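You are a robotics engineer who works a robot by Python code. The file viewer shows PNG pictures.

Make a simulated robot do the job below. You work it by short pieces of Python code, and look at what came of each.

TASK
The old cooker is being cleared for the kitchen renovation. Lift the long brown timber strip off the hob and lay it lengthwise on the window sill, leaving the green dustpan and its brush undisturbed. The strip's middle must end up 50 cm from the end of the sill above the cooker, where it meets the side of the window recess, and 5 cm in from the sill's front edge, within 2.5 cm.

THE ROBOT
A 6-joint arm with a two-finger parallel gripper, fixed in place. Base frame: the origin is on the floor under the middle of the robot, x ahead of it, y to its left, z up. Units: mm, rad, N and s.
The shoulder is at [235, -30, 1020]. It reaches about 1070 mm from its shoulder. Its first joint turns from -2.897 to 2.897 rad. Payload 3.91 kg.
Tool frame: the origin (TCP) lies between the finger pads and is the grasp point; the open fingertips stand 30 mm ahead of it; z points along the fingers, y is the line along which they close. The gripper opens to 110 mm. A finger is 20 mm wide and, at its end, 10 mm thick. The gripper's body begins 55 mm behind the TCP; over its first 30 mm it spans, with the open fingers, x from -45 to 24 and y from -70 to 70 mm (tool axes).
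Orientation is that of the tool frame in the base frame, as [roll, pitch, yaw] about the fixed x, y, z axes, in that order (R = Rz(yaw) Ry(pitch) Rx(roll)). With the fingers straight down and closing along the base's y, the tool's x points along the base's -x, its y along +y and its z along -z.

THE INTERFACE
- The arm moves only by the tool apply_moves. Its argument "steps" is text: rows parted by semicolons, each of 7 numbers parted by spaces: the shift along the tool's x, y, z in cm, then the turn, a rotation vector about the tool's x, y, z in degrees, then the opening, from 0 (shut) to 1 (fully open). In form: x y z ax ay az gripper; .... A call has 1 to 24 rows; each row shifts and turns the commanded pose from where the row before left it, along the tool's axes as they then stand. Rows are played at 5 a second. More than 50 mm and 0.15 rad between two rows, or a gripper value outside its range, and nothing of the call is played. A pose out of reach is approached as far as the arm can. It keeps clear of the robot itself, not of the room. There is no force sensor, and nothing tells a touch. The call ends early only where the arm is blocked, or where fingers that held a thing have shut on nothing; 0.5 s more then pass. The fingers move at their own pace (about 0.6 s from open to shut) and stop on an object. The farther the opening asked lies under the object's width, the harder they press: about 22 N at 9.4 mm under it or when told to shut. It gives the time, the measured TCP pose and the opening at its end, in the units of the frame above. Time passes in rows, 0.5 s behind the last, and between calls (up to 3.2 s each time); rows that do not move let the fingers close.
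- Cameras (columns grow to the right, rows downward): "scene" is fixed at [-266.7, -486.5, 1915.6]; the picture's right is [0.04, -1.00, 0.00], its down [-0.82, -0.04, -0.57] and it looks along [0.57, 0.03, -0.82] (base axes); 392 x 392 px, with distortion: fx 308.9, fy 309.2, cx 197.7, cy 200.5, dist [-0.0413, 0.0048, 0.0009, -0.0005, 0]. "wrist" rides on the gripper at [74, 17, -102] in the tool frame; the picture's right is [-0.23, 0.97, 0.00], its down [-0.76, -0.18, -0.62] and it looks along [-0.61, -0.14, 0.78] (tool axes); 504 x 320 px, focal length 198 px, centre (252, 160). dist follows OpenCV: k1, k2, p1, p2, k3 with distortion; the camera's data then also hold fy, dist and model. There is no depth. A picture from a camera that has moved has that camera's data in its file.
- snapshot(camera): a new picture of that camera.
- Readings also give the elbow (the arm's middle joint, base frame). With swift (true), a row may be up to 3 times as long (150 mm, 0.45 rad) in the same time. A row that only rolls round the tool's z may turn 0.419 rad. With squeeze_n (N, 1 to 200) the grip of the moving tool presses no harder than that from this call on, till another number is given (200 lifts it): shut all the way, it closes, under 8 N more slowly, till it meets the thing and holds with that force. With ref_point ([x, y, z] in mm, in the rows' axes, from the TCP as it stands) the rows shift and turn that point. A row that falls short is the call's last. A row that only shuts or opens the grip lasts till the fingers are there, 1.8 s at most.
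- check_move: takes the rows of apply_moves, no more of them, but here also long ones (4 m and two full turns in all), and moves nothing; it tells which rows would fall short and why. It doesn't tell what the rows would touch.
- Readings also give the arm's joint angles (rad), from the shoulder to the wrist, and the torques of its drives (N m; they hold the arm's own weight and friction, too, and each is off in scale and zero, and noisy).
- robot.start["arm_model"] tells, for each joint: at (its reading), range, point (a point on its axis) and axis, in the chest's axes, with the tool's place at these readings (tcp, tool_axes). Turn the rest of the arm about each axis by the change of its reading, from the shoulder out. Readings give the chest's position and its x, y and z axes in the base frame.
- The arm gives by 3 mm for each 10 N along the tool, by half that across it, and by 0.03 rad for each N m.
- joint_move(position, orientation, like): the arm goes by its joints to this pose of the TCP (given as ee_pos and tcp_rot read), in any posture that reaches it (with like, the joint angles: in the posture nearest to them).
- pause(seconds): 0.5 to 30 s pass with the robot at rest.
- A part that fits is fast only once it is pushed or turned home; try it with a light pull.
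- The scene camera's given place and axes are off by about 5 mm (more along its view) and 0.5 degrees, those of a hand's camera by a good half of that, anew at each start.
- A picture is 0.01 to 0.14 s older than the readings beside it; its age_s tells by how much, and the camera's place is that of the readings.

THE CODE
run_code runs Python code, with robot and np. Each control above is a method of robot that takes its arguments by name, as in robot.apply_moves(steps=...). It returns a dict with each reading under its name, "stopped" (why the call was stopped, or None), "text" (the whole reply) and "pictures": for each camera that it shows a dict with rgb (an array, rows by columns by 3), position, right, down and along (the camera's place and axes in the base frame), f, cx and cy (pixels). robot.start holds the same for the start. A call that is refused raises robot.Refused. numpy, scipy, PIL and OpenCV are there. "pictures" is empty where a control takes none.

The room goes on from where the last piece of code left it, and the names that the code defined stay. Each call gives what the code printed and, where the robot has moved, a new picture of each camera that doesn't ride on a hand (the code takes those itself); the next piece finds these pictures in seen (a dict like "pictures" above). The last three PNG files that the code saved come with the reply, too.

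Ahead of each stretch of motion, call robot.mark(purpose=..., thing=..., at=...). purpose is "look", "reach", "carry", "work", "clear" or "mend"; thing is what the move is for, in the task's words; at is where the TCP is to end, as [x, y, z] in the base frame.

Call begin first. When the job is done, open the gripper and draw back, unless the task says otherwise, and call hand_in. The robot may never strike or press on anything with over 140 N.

Request:
begin()

```text
The code runs in /workdir/runs/start0.
time: 0.0
ee_pos: [609.0, -191.2, 1306.0]
tcp_rot: [3.14, 0.0, 3.14]
finger_gap: 109.8
joint angles: [0.405, -0.141, 0.0, 1.67, 0.0, 1.611, -0.405]
joint torques: [0.11, -10.01, -0.03, -11.79, -0.04, 0.04, 0.07]
elbow: [216.7, -21.7, 1449.8]
chest position: [236.0, -0.7, 1020.4]
chest axes: [[1.0, -0.0002, -0.0001], [0.0002, 1.0, 0.0], [0.0001, 0.0, 1.0]]
at 0 s; pictures: scene
```

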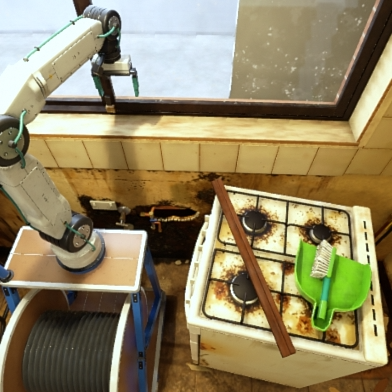

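```python
from PIL import Image
import cv2
print({k:(v if k!='pictures' else None) for k,v in robot.start.items()})
s=robot.snapshot(camera='scene'); w=robot.snapshot(camera='wrist')
S0=s['pictures']['scene']; W0=w['pictures']['wrist']
for p in (S0,W0): print({k:v for k,v in p.items() if k!='rgb'})
Image.fromarray(S0['rgb']).resize((1176,1176),Image.LANCZOS).save('s0.png')
Image.fromarray(W0['rgb']).resize((1512,960),Image.LANCZOS).save('w0.png')
```

```text
{'stopped': None, 'text': 'time: 0.0\nee_pos: [609.0, -191.2, 1306.0]\ntcp_rot: [3.14, 0.0, 3.14]\nfinger_gap: 109.8\njoint angles: [0.405, -0.141, 0.0, 1.67, 0.0, 1.611, -0.405]\njoint torques: [0.11, -10.01, -0.03, -11.79, -0.04, 0.04, 0.07]\nelbow: [216.7, -21.7, 1449.8]\nchest position: [236.0, -0.7, 1020.4]\nchest axes: [[1.0, -0.0002, -0.0001], [0.0002, 1.0, 0.0], [0.0001, 0.0, 1.0]]', 'time': 0.0, 'ee_pos': [609.0, -191.2, 1306.0], 'tcp_rot': [3.14, 0.0, 3.14], 'finger_gap': 109.8, 'joint angles': [0.405, -0.141, 0.0, 1.67, 0.0, 1.611, -0.405], 'joint torques': [0.11, -10.01, -0.03, -11.79, -0.04, 0.04, 0.07], 'elbow': [216.7, -21.7, 1449.8], 'chest position': [236.0, -0.7, 1020.4], 'chest axes': [[1.0, -0.0002, -0.0001], [0.0002, 1.0, 0.0], [0.0001, 0.0, 1.0]], 'pictures': None, 'arm_model': {'at': [0.40457, -0.14137, 0.0, 1.67098, -0.0007, 1.61181, -0.40439], 'range': [[-2.86234, 2.86234], [-1.46608, 2.05949], [0.0, 0.0], [0.03491, 2.56563], [-2.86234, 2.86234], [-2.00713, 2.00713], [-3.00197, 3.00197]], 'point': [[-0.1, -30.0, -149.9], [-0.1, -30.0, 0.1], [-16.8, -22.8, 127.8], [-18.2, -22.2, 431.6], [106.6, -75.7, 478.7], [375.2, -190.7, 490.8], [375.2, -190.7, 420.8]], 'axis': [[0.0001, 0.0, -1.0], [0.3936, 0.9193, 0.0], [0.0, 0.0, 0.0], [0.3936, 0.9193, 0.0], [0.9185, -0.3933, 0.0414], [0.3937, 0.9193,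 -0.0007], [0.0001, -0.0008, -1.0]], 'slides': [False, False, False, False, False, False, False], 'tcp': [375.2, -190.8, 285.8], 'tool_axes': [[-1.0, 0.0002, -0.0001], [0.0002, 1.0, -0.0008], [0.0001, -0.0008, -1.0]]}}
{'position': array([-266.7, -486.5, 1915.6]), 'right': array([ 0.0448, -0.999 ,  0.    ]), 'down': array([-0.8201, -0.0367, -0.571 ]), 'along': array([ 0.5704,  0.0256, -0.821 ]), 'f': 308.9, 'cx': 197.7, 'cy': 200.5, 'fy': 309.2, 'dist': array([-0.0413,  0.0048,  0.0009, -0.0005,  0.    ]), 'model': 'radial', 'age_s': 0.098}
{'position': array([ 536.5, -174.4, 1407.7]), 'right': array([ 2.280e-01,  9.736e-01, -5.000e-04]), 'down': array([ 0.7615, -0.178 ,  0.6232]), 'along': array([ 0.6067, -0.1425, -0.782 ]), 'f': 198.5, 'cx': 252.0, 'cy': 160.0, 'age_s': 0.035}
at 0 s; pictures: s0.png, w0.png
```

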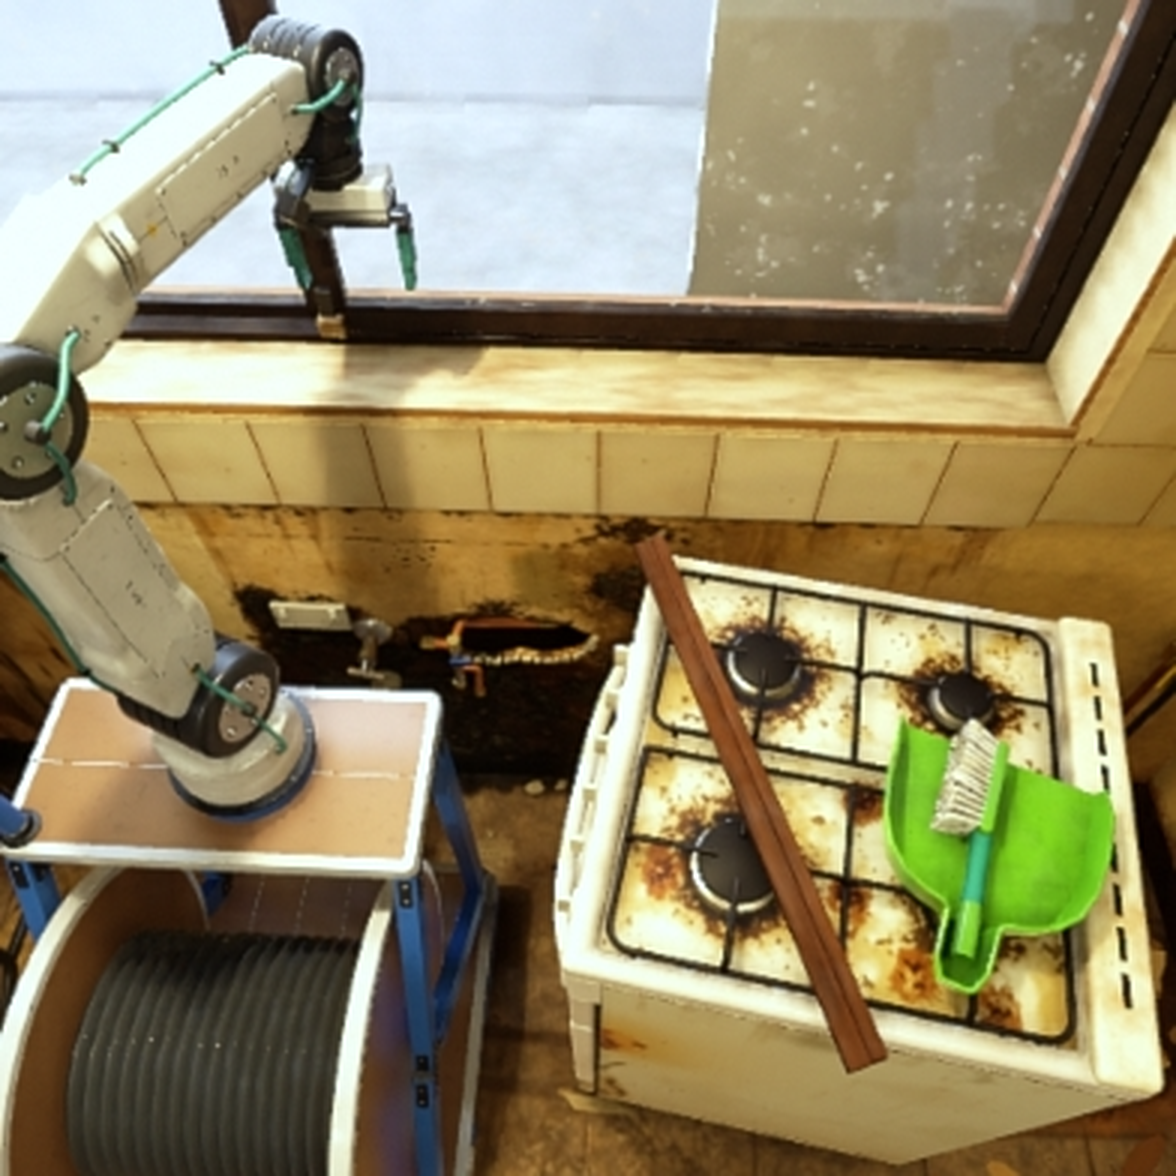

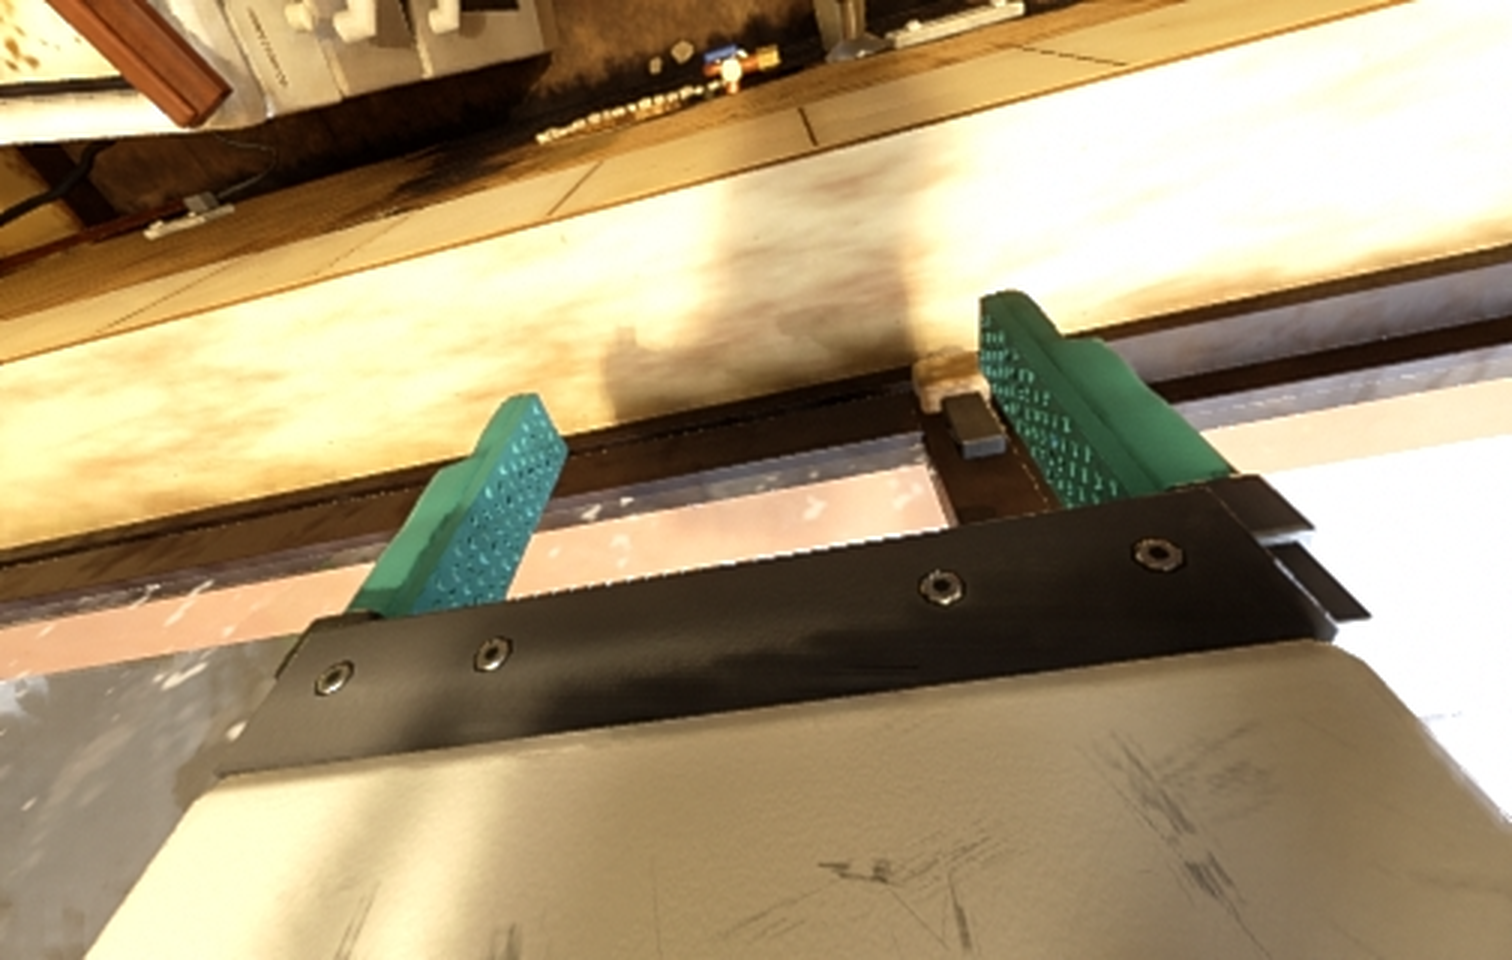

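```python
from scipy.spatial.transform import Rotation as Rot
from scipy.optimize import least_squares
np.set_printoptions(precision=3,suppress=True)
def camR(p):
    M=np.array([p['right'],p['down'],p['along']],float).T
    U,_,Vt=np.linalg.svd(M); return U@Vt
def Kof(p): return np.array([[p['f'],0,p['cx']],[0,p.get('fy',p['f']),p['cy']],[0,0,1.]])
def ray(p,u,v):
    d=p.get('dist',np.zeros(5))
    x=cv2.undistortPoints(np.array([[[u,v]]],float),Kof(p),np.array(d,float))[0,0]
    r=camR(p)@np.array([x[0],x[1],1.]); return np.array(p['position'],float), r/np.linalg.norm(r)
def proj(p,X):
    X=np.atleast_2d(np.array(X,float)); Xc=(X-p['position'])@camR(p)
    return cv2.projectPoints(Xc,np.zeros(3),np.zeros(3),Kof(p),np.array(p.get('dist',np.zeros(5)),float))[0][:,0]
def onplane(p,u,v,val,ax=2):
    o,r=ray(p,u,v); return o+r*(val-o[ax])/r[ax]
def tri(*obs):
    A=np.zeros((3,3));b=np.zeros(3);rs=[ray(*o) for o in obs]
    for o,r in rs:
        P=np.eye(3)-np.outer(r,r);A+=P;b+=P@o
    X=np.linalg.solve(A,b); return X,[round(float(np.linalg.norm(np.cross(X-o,r))),1) for o,r in rs]
def crop(p,x0,y0,x1,y1,sc,name,grid=10,gamma=1.0):
    a=p['rgb'][y0:y1,x0:x1]
    a=(255*(a/255.)**gamma).astype(np.uint8)
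    im=cv2.resize(a,None,fx=sc,fy=sc,interpolation=cv2.INTER_CUBIC).copy()
    for x in range((x0+grid-1)//grid*grid,x1,grid):
        X=int((x-x0+.5)*sc); cv2.line(im,(X,0),(X,8),(0,255,255),1); cv2.putText(im,str(x),(X-12,22),0,.4,(0,255,255),1)
        for y in range((y0+grid-1)//grid*grid,y1,grid):
            cv2.circle(im,(X,int((y-y0+.5)*sc)),1,(0,160,255),-1)
    for y in range((y0+grid-1)//grid*grid,y1,grid):
        Y=int((y-y0+.5)*sc); cv2.line(im,(0,Y),(8,Y),(0,255,255),1); cv2.putText(im,str(y),(10,Y+4),0,.4,(0,255,255),1)
    Image.fromarray(im).save(name)
c=lambda u,v:((u+.5)/3-.5,(v+.5)/3-.5)
print('strip end',tri((S0,*c(637,546)),(W0,*c(232,92))),tri((S0,*c(664,535)),(W0,*c(190,127))))
print('latch',tri((S0,*c(330,325)),(W0,*c(950,380))))
for s_ in [(247,423),(364,427),(481,430),(599,432)]:
    for w_ in [(1128,65),(815,145),(548,215),(320,275)]:
        print(s_,w_,tri((S0,*c(*s_)),(W0,*c(*w_))))
print(proj(S0,[[609,-191.2+55,1276],[609,-191.2-55,1276]])*3+1)
crop(S0,290,80,392,180,10,'a.png'); crop(S0,190,165,320,370,6,'b.png'); crop(W0,0,0,200,200,6,'c.png')
```

```text
strip end (array([ 499.701, -511.16 ,  951.112]), [2.9, 2.9]) (array([ 510.949, -545.591,  961.383]), [2.0, 2.0])
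latch (array([ 700.407, -106.011, 1138.693]), [7.5, 7.5])
(247, 423) (1128, 65) (array([ 599.639,    4.599, 1052.041]), [6.5, 6.5])
(247, 423) (815, 145) (array([ 542.626, -103.229, 1152.516]), [70.7, 70.7])
(247, 423) (548, 215) (array([ 485.589, -153.765, 1270.828]), [97.5, 97.5])
(247, 423) (320, 275) (array([ 465.174, -158.484, 1317.05 ]), [104.9, 104.9])
(364, 427) (1128, 65) (array([ 578.883,  -99.474, 1107.543]), [63.4, 63.4])
(364, 427) (815, 145) (array([ 595.6  , -152.99 , 1058.877]), [5.6, 5.6])
(364, 427) (548, 215) (array([ 539.763, -220.456, 1167.927]), [55.5, 55.5])
(364, 427) (320, 275) (array([ 505.728, -240.705, 1238.732]), [76.2, 76.2])
(481, 430) (1128, 65) (array([ 525.66 , -216.976, 1218.498]), [125.6, 125.6])
(481, 430) (815, 145) (array([ 618.209, -224.675, 1021.598]), [69.6, 69.6])
(481, 430) (548, 215) (array([ 595.465, -303.792, 1060.61 ]), [3.5, 3.5])
(481, 430) (320, 275) (array([ 550.551, -338.506, 1151.655]), [41.7, 41.7])
(599, 432) (1128, 65) (array([ 458.211, -323.743, 1350.319]), [176.3, 176.3])
(599, 432) (815, 145) (array([ 592.713, -306.724, 1071.871]), [147.8, 147.8])
(599, 432) (548, 215) (array([ 643.502, -401.912,  964.742]), [60.2, 60.2])
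(599, 432) (320, 275) (array([ 598.418, -453.988, 1057.359]), [0.1, 0.1])
[[317.918 277.289]
 [414.725 279.291]]
at 0 s; pictures: a.png, b.png, c.png
```

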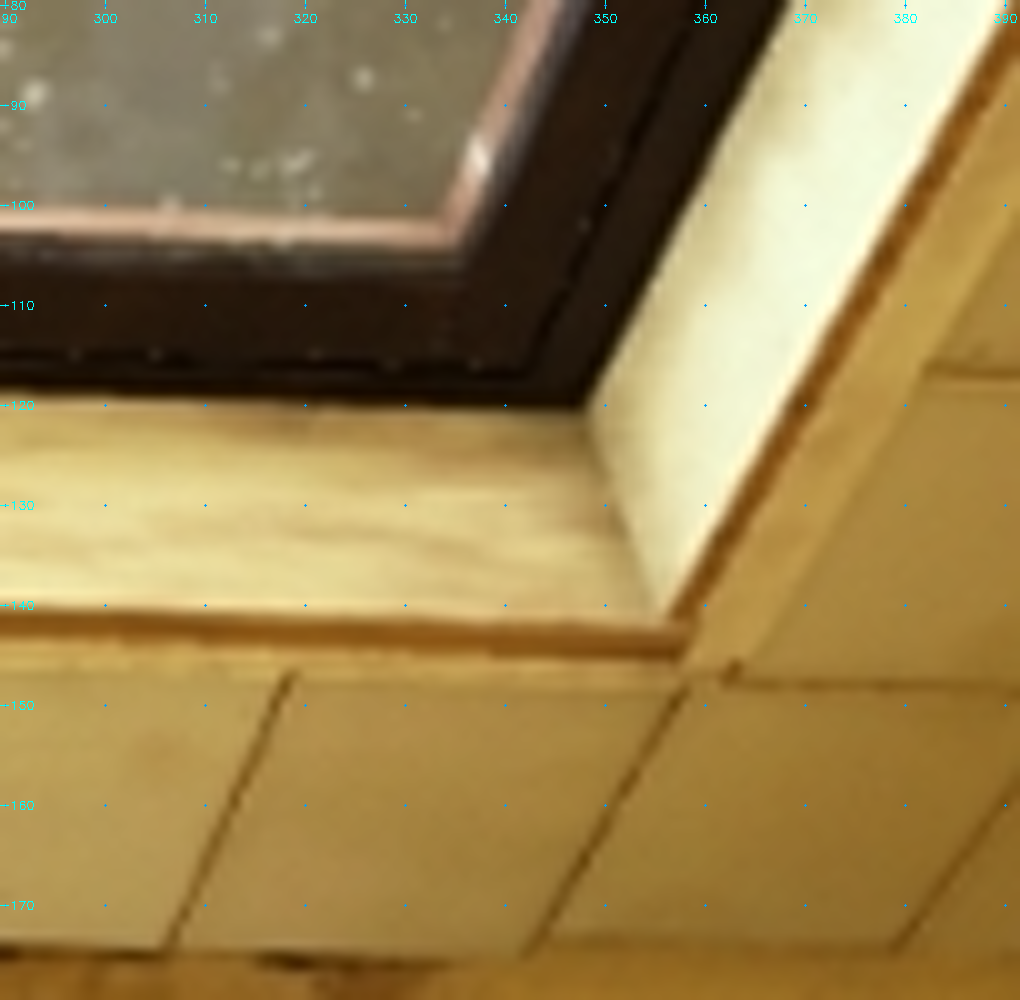

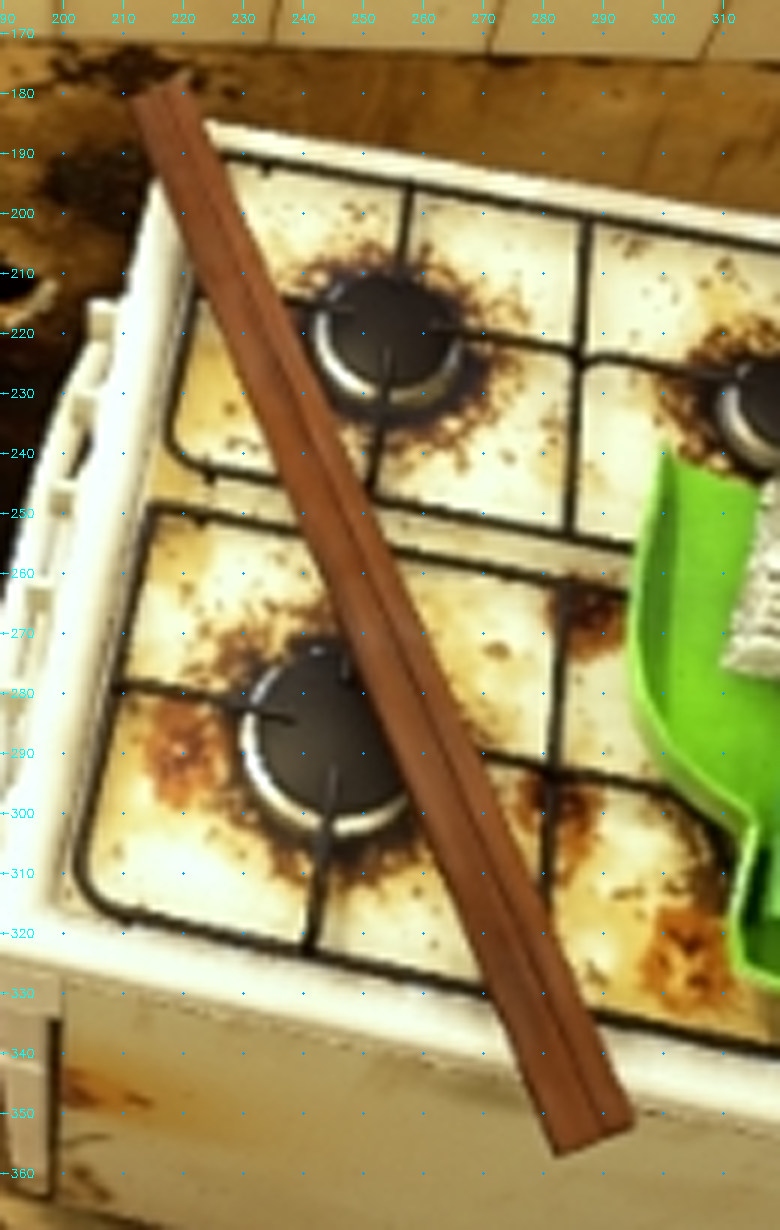

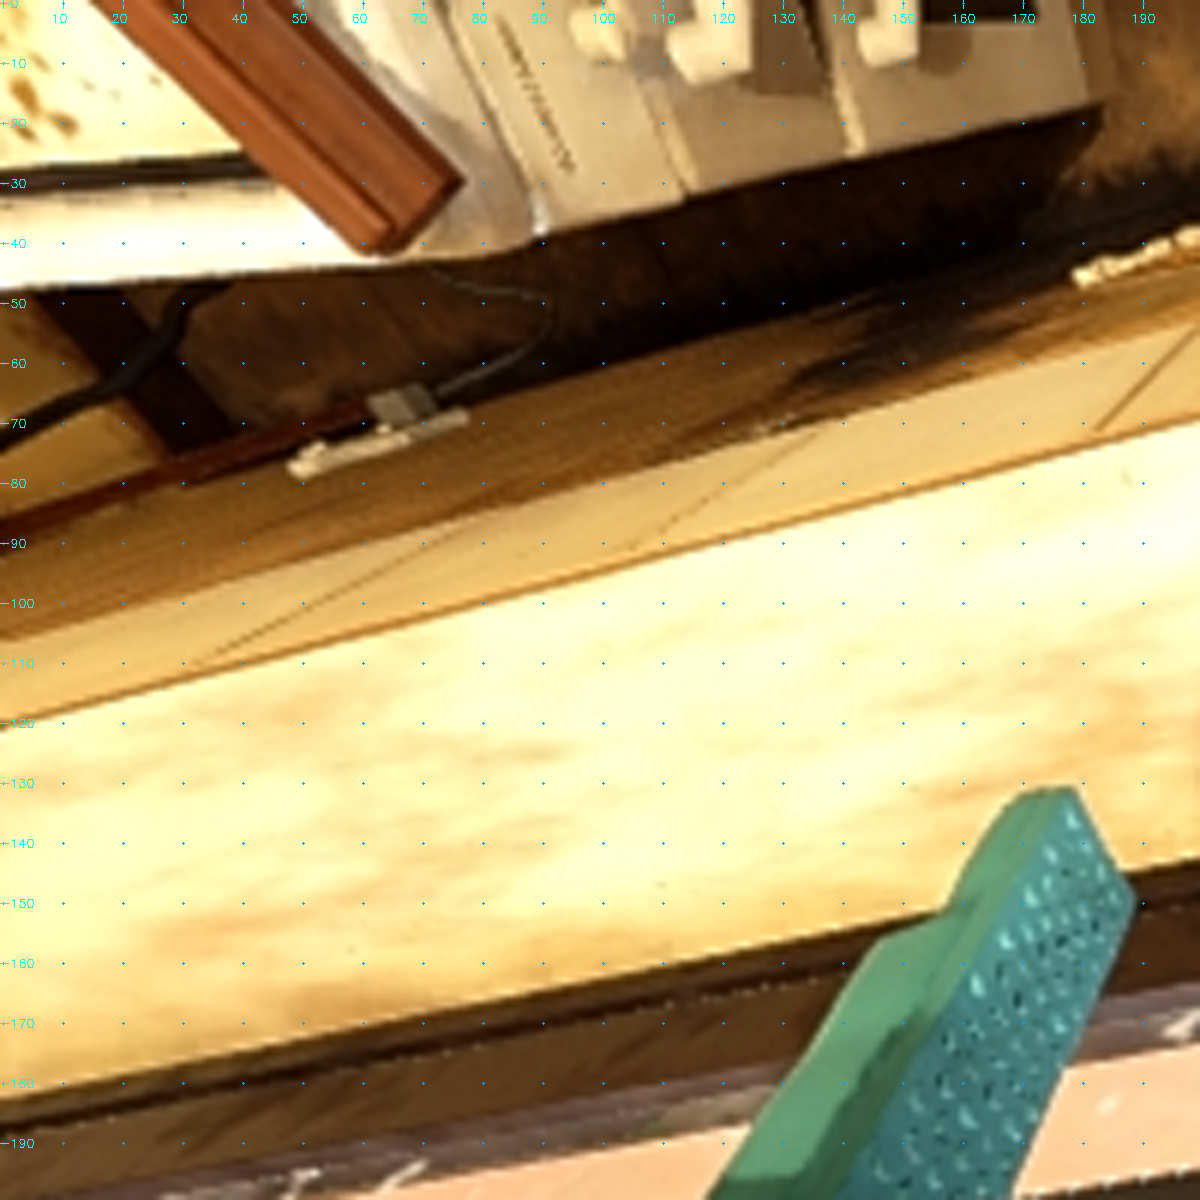

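```python
from scipy.ndimage import map_coordinates, gaussian_filter1d
def edgepts(p,a,b,n=30,half=3,sign=1,ch=None):
    a=np.array(a,float);b=np.array(b,float);t=(b-a)/np.linalg.norm(b-a);nn=np.array([-t[1],t[0]])
    g=p['rgb'].astype(float); g=g.mean(2) if ch is None else g@np.array(ch,float)
    out=[];ss=np.arange(-half,half+.01,.1)
    for k in np.linspace(0,1,n):
        q=a+k*(b-a); P=q+ss[:,None]*nn
        v=map_coordinates(g,[P[:,1],P[:,0]],order=3,mode='nearest'); d=sign*gaussian_filter1d(v,3,order=1)
        out.append(P[np.argmax(d)])
    return np.array(out)
def plane(p,pts):
    R=np.array([ray(p,*q)[1] for q in pts]); 
    for _ in range(3):
        n=np.linalg.svd(R)[2][-1]; e=abs(R@n); R=R[e<=max(2.5*np.median(e),1e-4)]
    return n,n@p['position']
def line2(pl1,pl2,ys):
    return np.array([np.linalg.solve(np.array([pl1[0],pl2[0],[0,1,0]]),[pl1[1],pl2[1],y]) for y in ys])
sf=edgepts(S0,(35,134),(350,141.5),sign=-1,half=2.5); wf=edgepts(W0,(2,121),(460,2),sign=1)
sb=edgepts(S0,(45,113),(345,120),sign=1); wb=np.vstack([edgepts(W0,(2,182),(150,152),sign=-1),edgepts(W0,(365,111),(500,83),sign=-1)])
print('front',line2(plane(S0,sf),plane(W0,wf),[0,-500,-1000]))
print('back',line2(plane(S0,sb),plane(W0,wb),[0,-500,-1000]))
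for z in (1070,1080,1090): print(z,onplane(S0,356,141.6,z),onplane(S0,348,120.3,z))
for z in (930,945,960):
    P=np.array([onplane(S0,*q,z) for q in [(211.5,181),(220.5,177),(295,352),(282.5,357.5)]]); print(z,P,P.mean(0),np.linalg.norm(P[0]-P[3]),np.linalg.norm(P[2]-P[3]))
```

```text
front [[  596.047     0.     1091.523]
 [  595.021  -500.     1094.916]
 [  593.995 -1000.     1098.308]]
back [[  718.8       0.     1089.576]
 [  714.947  -500.     1095.147]
 [  711.095 -1000.     1100.718]]
1070 [  628.401 -1065.076  1070.   ] [  752.454 -1063.41   1070.   ]
1080 [  617.816 -1058.234  1080.   ] [  740.402 -1056.588  1080.   ]
1090 [  607.231 -1051.392  1090.   ] [  728.35  -1049.765  1090.   ]
930 [[ 517.028 -507.523  930.   ]
 [ 539.626 -544.058  930.   ]
 [-108.065 -764.701  930.   ]
 [-124.101 -726.424  930.   ]] [ 206.122 -635.676  930.   ] 677.4689905873332 41.500940185067066
945 [[ 505.1   -507.203  945.   ]
 [ 527.355 -543.182  945.   ]
 [-110.479 -760.467  945.   ]
 [-126.271 -722.772  945.   ]] [ 198.926 -633.406  945.   ] 667.1584844400016 40.869330908711554
960 [[ 493.172 -506.883  960.   ]
 [ 515.083 -542.306  960.   ]
 [-112.893 -756.233  960.   ]
 [-128.442 -719.121  960.   ]] [ 191.73  -631.136  960.   ] 656.8479782926701 40.23772163235602
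at 0 s; pictures: none, as the robot has not moved
```

```python
crop(S0,90,85,200,150,10,'a.png',gamma=.55); crop(W0,180,100,350,200,7,'b.png',gamma=.6)
def Rdown(psi):
    psi=np.radians(psi); x=np.array([np.cos(psi),np.sin(psi),0]); z=np.array([0,0,-1.]); return np.array([x,np.cross(z,x),z]).T
R0=Rot.from_euler('xyz',robot.start['tcp_rot']).as_matrix(); p0=np.array(robot.start['ee_pos'])
Rc_t=R0.T@camR(W0); pc_t=R0.T@(W0['position']-p0); print(pc_t)
def vcam(p,R):
    M=R@Rc_t; return dict(position=np.array(p)+R@pc_t,right=M[:,0],down=M[:,1],along=M[:,2],f=198.5,cx=252.,cy=160.)
pg=np.array([196,-632,1090.])
pts=[[596,-1047,1095],[715,-1047,1095],[510,-525,950],[196,-632,950],[-120,-740,950]]
for k in (.3,.4,.5,.6,.7,.8,1):
    p=p0+k*(pg-p0); p[2]=p0[2]+(pg[2]-p0[2])*k**2
    print(k,p,proj(vcam(p,Rdown(180+19*k)),pts).round().tolist())
print(proj(S0,[196,-632,950]))
```

```text
[  72.527   16.846 -101.673]
0.3 [ 485.1  -323.44 1286.56] [[-94.0, 176.0], [-34.0, 212.0], [160.0, 77.0], [-36.0, -184.0], [-1730.0, -2440.0]]
0.4 [ 443.8  -367.52 1271.44] [[-76.0, 186.0], [-20.0, 221.0], [183.0, 94.0], [15.0, -154.0], [-1424.0, -2280.0]]
0.5 [ 402.5 -411.6 1252. ] [[-60.0, 199.0], [-8.0, 232.0], [204.0, 112.0], [62.0, -122.0], [-1168.0, -2152.0]]
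0.6 [ 361.2  -455.68 1228.24] [[-46.0, 215.0], [3.0, 246.0], [223.0, 132.0], [105.0, -87.0], [-947.0, -2051.0]]
0.7 [ 319.9  -499.76 1200.16] [[-34.0, 235.0], [12.0, 263.0], [241.0, 154.0], [145.0, -50.0], [-752.0, -1975.0]]
0.8 [ 278.6  -543.84 1167.76] [[-24.0, 258.0], [20.0, 283.0], [257.0, 178.0], [183.0, -10.0], [-571.0, -1927.0]]
1 [ 196. -632. 1090.] [[-10.0, 319.0], [31.0, 335.0], [286.0, 233.0], [252.0, 82.0], [-201.0, -1955.0]]
[[246.322 252.449]]
at 0 s; pictures: a.png, b.png
```

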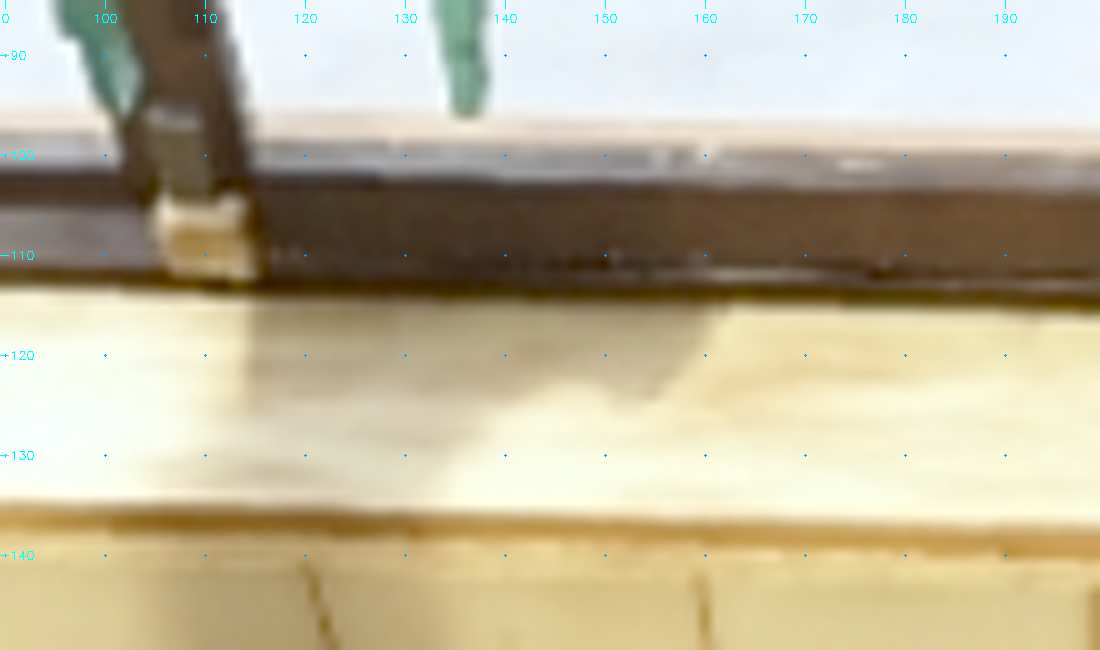

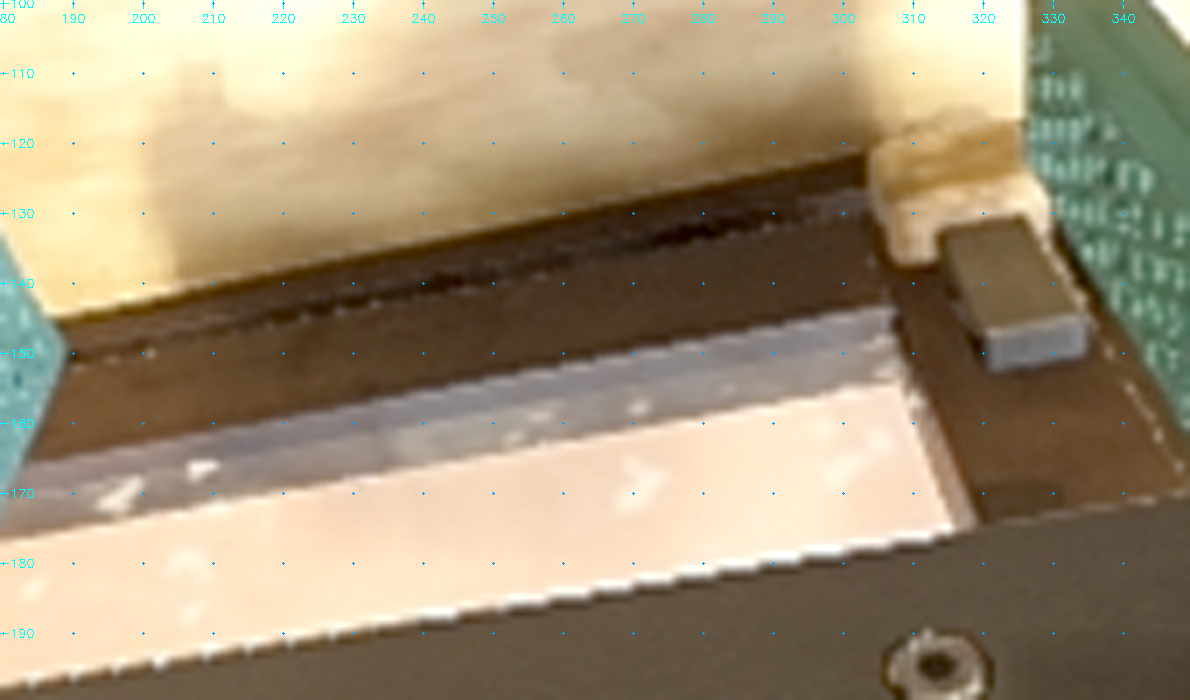

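```python
print('sash top inner',line2(plane(S0,[(116,102.2),(157,103),(199,103.8)]),plane(W0,[(185,166),(245.5,154.5),(306,143)]),[-200,-500]))
print('sash top outer',line2(plane(S0,[(116,98.2),(157,99),(199,99.8)]),plane(W0,[(182,176.5),(245,165.2),(308,154)]),[-200,-500]))
print('corner',tri((S0,114.5,102.3),(W0,307,143)))
for k in (.3,.4,.5,.6,.7,.8,1):
    p=p0+k*(pg-p0); p[2]=p0[2]+(pg[2]-p0[2])*k**2
    print(k,p,proj(vcam(p,Rdown(180+19*k**3)),pts).round().tolist())
crop(S0,70,0,150,105,10,'a.png',gamma=.7)
```

```text
sash top inner [[ 727.187 -200.    1143.963]
 [ 725.441 -500.    1147.501]]
sash top outer [[ 745.775 -200.    1148.83 ]
 [ 740.386 -500.    1154.891]]
corner (array([ 712.587, -125.994, 1158.282]), [7.1, 7.1])
0.3 [ 485.1  -323.44 1286.56] [[-54.0, 197.0], [-1.0, 227.0], [164.0, 86.0], [-30.0, -138.0], [-1112.0, -1379.0]]
0.4 [ 443.8  -367.52 1271.44] [[-30.0, 209.0], [19.0, 237.0], [189.0, 101.0], [17.0, -109.0], [-912.0, -1242.0]]
0.5 [ 402.5 -411.6 1252. ] [[-12.0, 222.0], [34.0, 248.0], [211.0, 117.0], [59.0, -83.0], [-779.0, -1188.0]]
0.6 [ 361.2  -455.68 1228.24] [[1.0, 235.0], [45.0, 261.0], [232.0, 135.0], [99.0, -58.0], [-684.0, -1199.0]]
0.7 [ 319.9  -499.76 1200.16] [[10.0, 251.0], [51.0, 275.0], [251.0, 155.0], [139.0, -32.0], [-607.0, -1275.0]]
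0.8 [ 278.6  -543.84 1167.76] [[12.0, 269.0], [52.0, 291.0], [267.0, 178.0], [178.0, -1.0], [-528.0, -1423.0]]
1 [ 196. -632. 1090.] [[-10.0, 319.0], [31.0, 335.0], [286.0, 233.0], [252.0, 82.0], [-201.0, -1955.0]]
at 0 s; pictures: a.png
```

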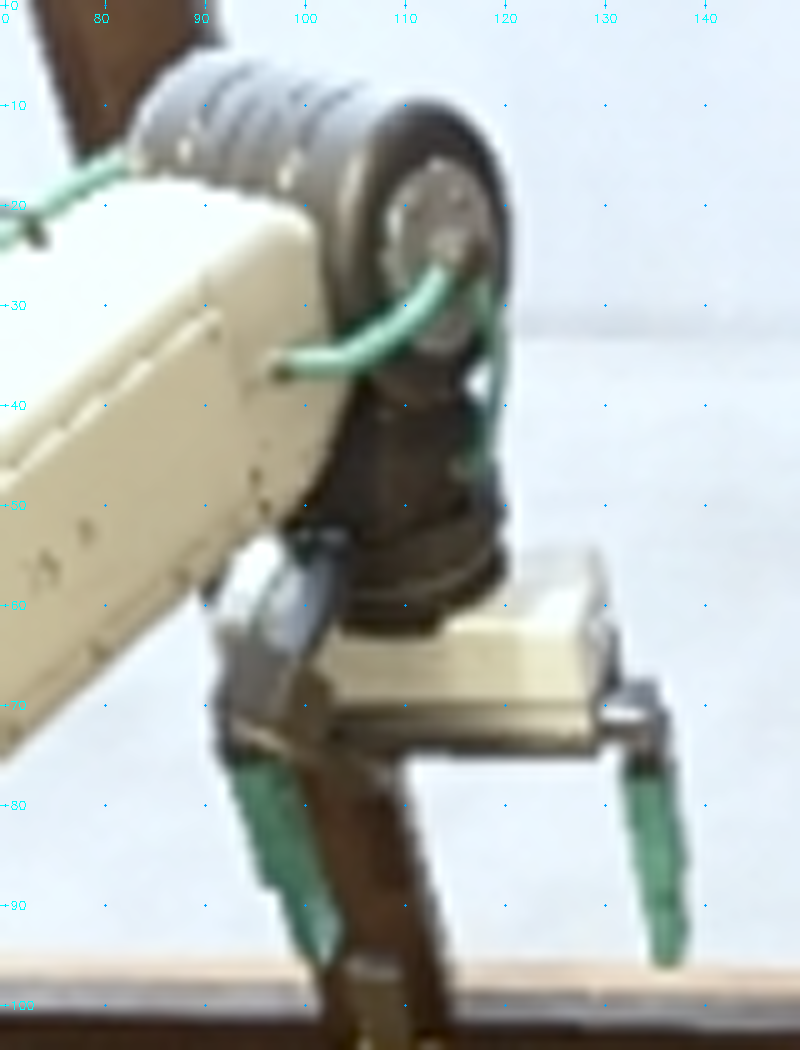

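```python
from scipy.interpolate import PchipInterpolator
def rows_from(p,R,poses):
    rows=[]
    for (q,Q,g) in poses:
        d=R.T@(np.array(q)-p)/10; a=np.degrees(Rot.from_matrix(R.T@Q).as_rotvec())
        rows.append(' '.join(f'{v:.3f}' for v in (*d,*a,g))); p=np.array(q,float);R=Q
    return '; '.join(rows)
def ease(n,ra=.3):
    t=(np.arange(n)+.5)/n; v=np.minimum(1,np.minimum(t,1-t)/ra); s=np.cumsum(v); return s/s[-1]
for p,psi in [((235,-590,1190),185),((230,-595,1170),187),((225,-600,1180),186)]:
    print(proj(vcam(p,Rdown(psi)),pts).round().tolist())
p1=np.array([228,-597,1180.]); poses=[]
for s in ease(17,.25):
    p=p0+s*(p1-p0); p[2]=p0[2]+(p1[2]-p0[2])*s**1.6
    poses.append((p,Rdown(180+6*s),1-.2*s))
st=rows_from(p0,Rdown(180),poses); print(st)
print(robot.check_move(steps=st)['text'])
```

```text
[[80.0, 273.0], [110.0, 292.0], [295.0, 181.0], [221.0, 38.0], [-112.0, -601.0]]
[[68.0, 281.0], [99.0, 299.0], [295.0, 190.0], [224.0, 42.0], [-143.0, -720.0]]
[[79.0, 278.0], [109.0, 296.0], [298.0, 187.0], [228.0, 45.0], [-95.0, -614.0]]
0.351 -0.374 0.007 0.000 0.000 -0.055 0.998; 1.055 -1.121 0.057 0.000 0.000 -0.166 0.993; 1.763 -1.863 0.171 0.000 0.000 -0.276 0.983; 2.481 -2.597 0.355 0.000 0.000 -0.387 0.971; 3.034 -3.133 0.576 0.000 0.000 -0.470 0.955; 3.059 -3.108 0.711 0.000 0.000 -0.470 0.939; 3.085 -3.082 0.831 0.000 0.000 -0.470 0.924; 3.110 -3.057 0.940 0.000 0.000 -0.470 0.908; 3.135 -3.031 1.042 0.000 0.000 -0.470 0.892; 3.159 -3.006 1.137 0.000 0.000 -0.470 0.876; 3.184 -2.980 1.227 0.000 0.000 -0.470 0.861; 3.208 -2.953 1.313 0.000 0.000 -0.470 0.845; 3.232 -2.927 1.395 0.000 0.000 -0.470 0.829; 2.682 -2.388 1.208 0.000 0.000 -0.387 0.817; 1.927 -1.693 0.895 0.000 0.000 -0.276 0.807; 1.161 -1.010 0.550 0.000 0.000 -0.166 0.802; 0.388 -0.336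 0.185 0.000 0.000 -0.055 0.800
every row is in reach
at 0 s; pictures: scene
```

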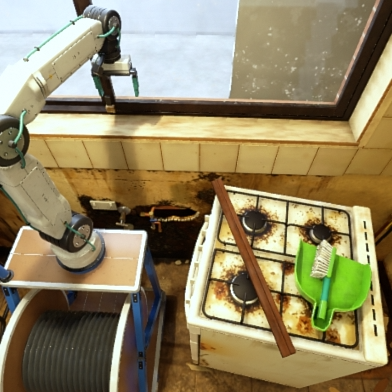

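```python
robot.mark(purpose='reach',thing='long brown timber strip',at=[196,-632,970])
r1=robot.apply_moves(steps=st); print(r1['text'])
W1=robot.snapshot(camera='wrist')['pictures']['wrist']; S1=robot.snapshot(camera='scene')['pictures']['scene']
print({k:v for k,v in W1.items() if k!='rgb'})
Image.fromarray(W1['rgb']).resize((1512,960),Image.LANCZOS).save('w1.png')
Image.fromarray(S1['rgb']).resize((1176,1176),Image.LANCZOS).save('s1.png')
```

```text
time: 3.9
ee_pos: [229.3, -594.0, 1178.1]
tcp_rot: [-3.141, -0.001, -3.034]
finger_gap: 89.7
joint angles: [1.581, 0.223, 0.0, 1.55, -0.002, 1.368, -1.688]
joint torques: [-0.11, -19.94, -0.08, -12.41, -0.15, 0.03, 0.03]
elbow: [233.6, -163.4, 1430.1]
joints allow a turn about the tool's z of: [4.538, -1.222]
chest position: [236.0, -0.7, 1020.4]
chest axes: [[1.0, 0.0, -0.0001], [0.0, 1.0, 0.0001], [0.0001, -0.0001, 1.0]]
{'position': array([ 153.9, -587.2, 1282.1]), 'right': array([ 0.122,  0.993, -0.001]), 'down': array([ 0.777, -0.095,  0.622]), 'along': array([ 0.618, -0.077, -0.783]), 'f': 198.5, 'cx': 252.0, 'cy': 160.0, 'age_s': 0.018}
at 4 s; pictures: scene, w1.png, s1.png
```

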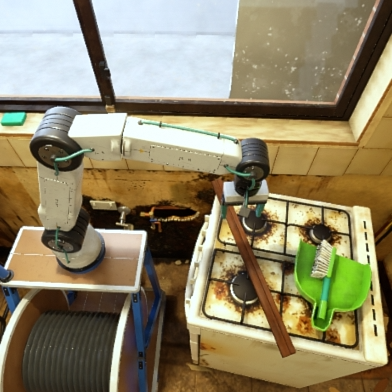

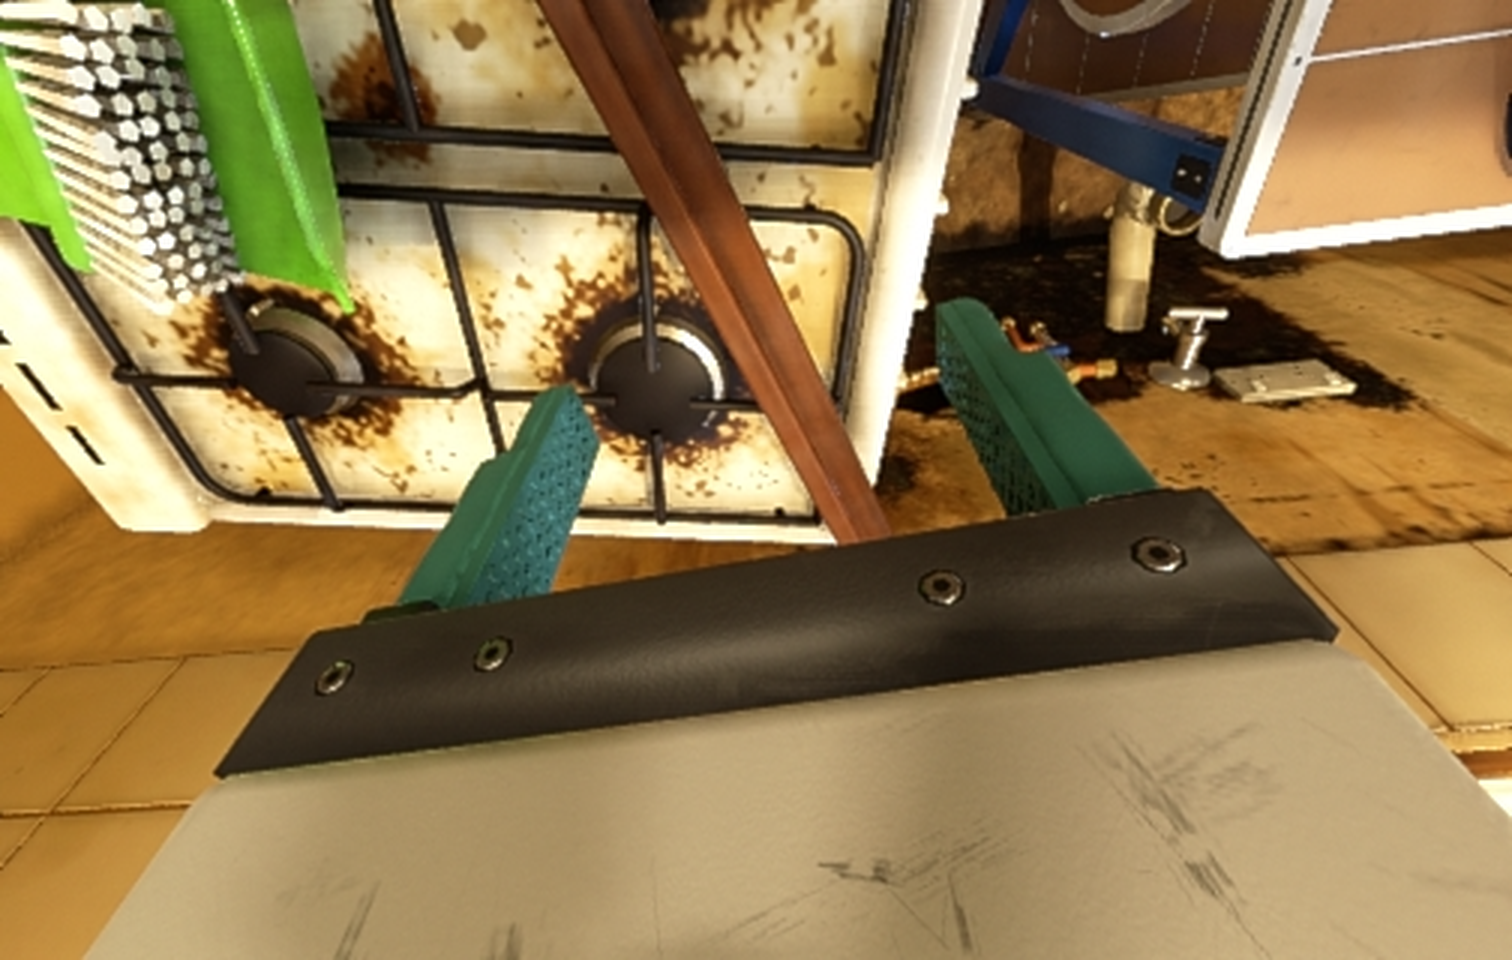

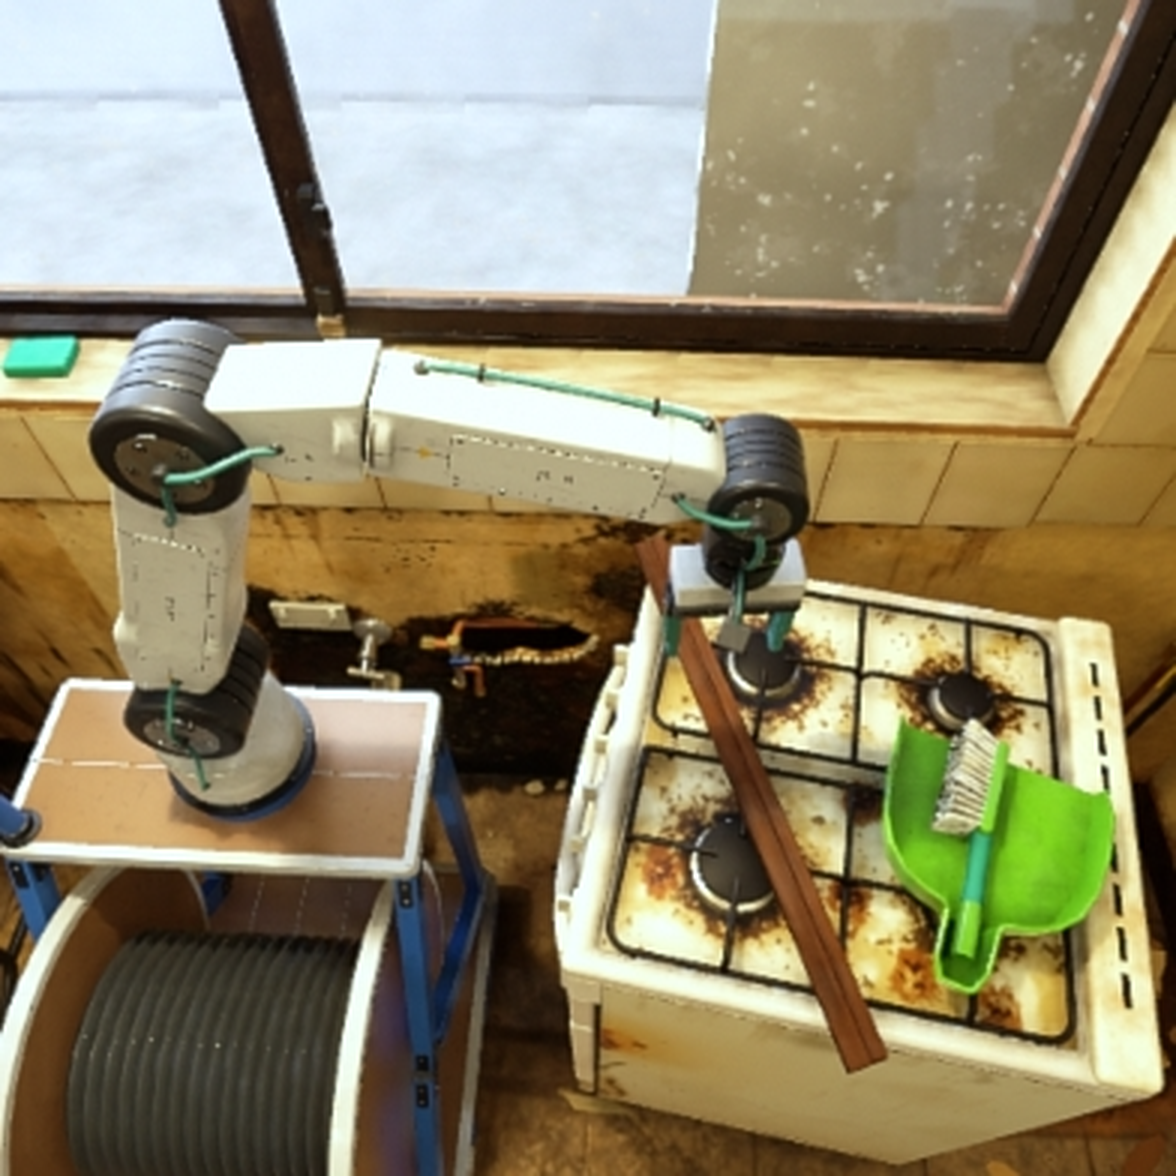

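```python
# average a few still scene pictures to cut the grain
S1a=dict(S1); S1a['rgb']=np.mean([robot.snapshot(camera='scene')['pictures']['scene']['rgb'] for _ in range(2)]+[S1['rgb']],0).astype(np.uint8)
crop(W1,100,0,310,190,6,'a.png'); crop(W1,0,110,130,300,6,'b.png'); crop(S0,195,140,392,300,7,'c.png')
```

```text
at 4 s; pictures: a.png, b.png, c.png
```

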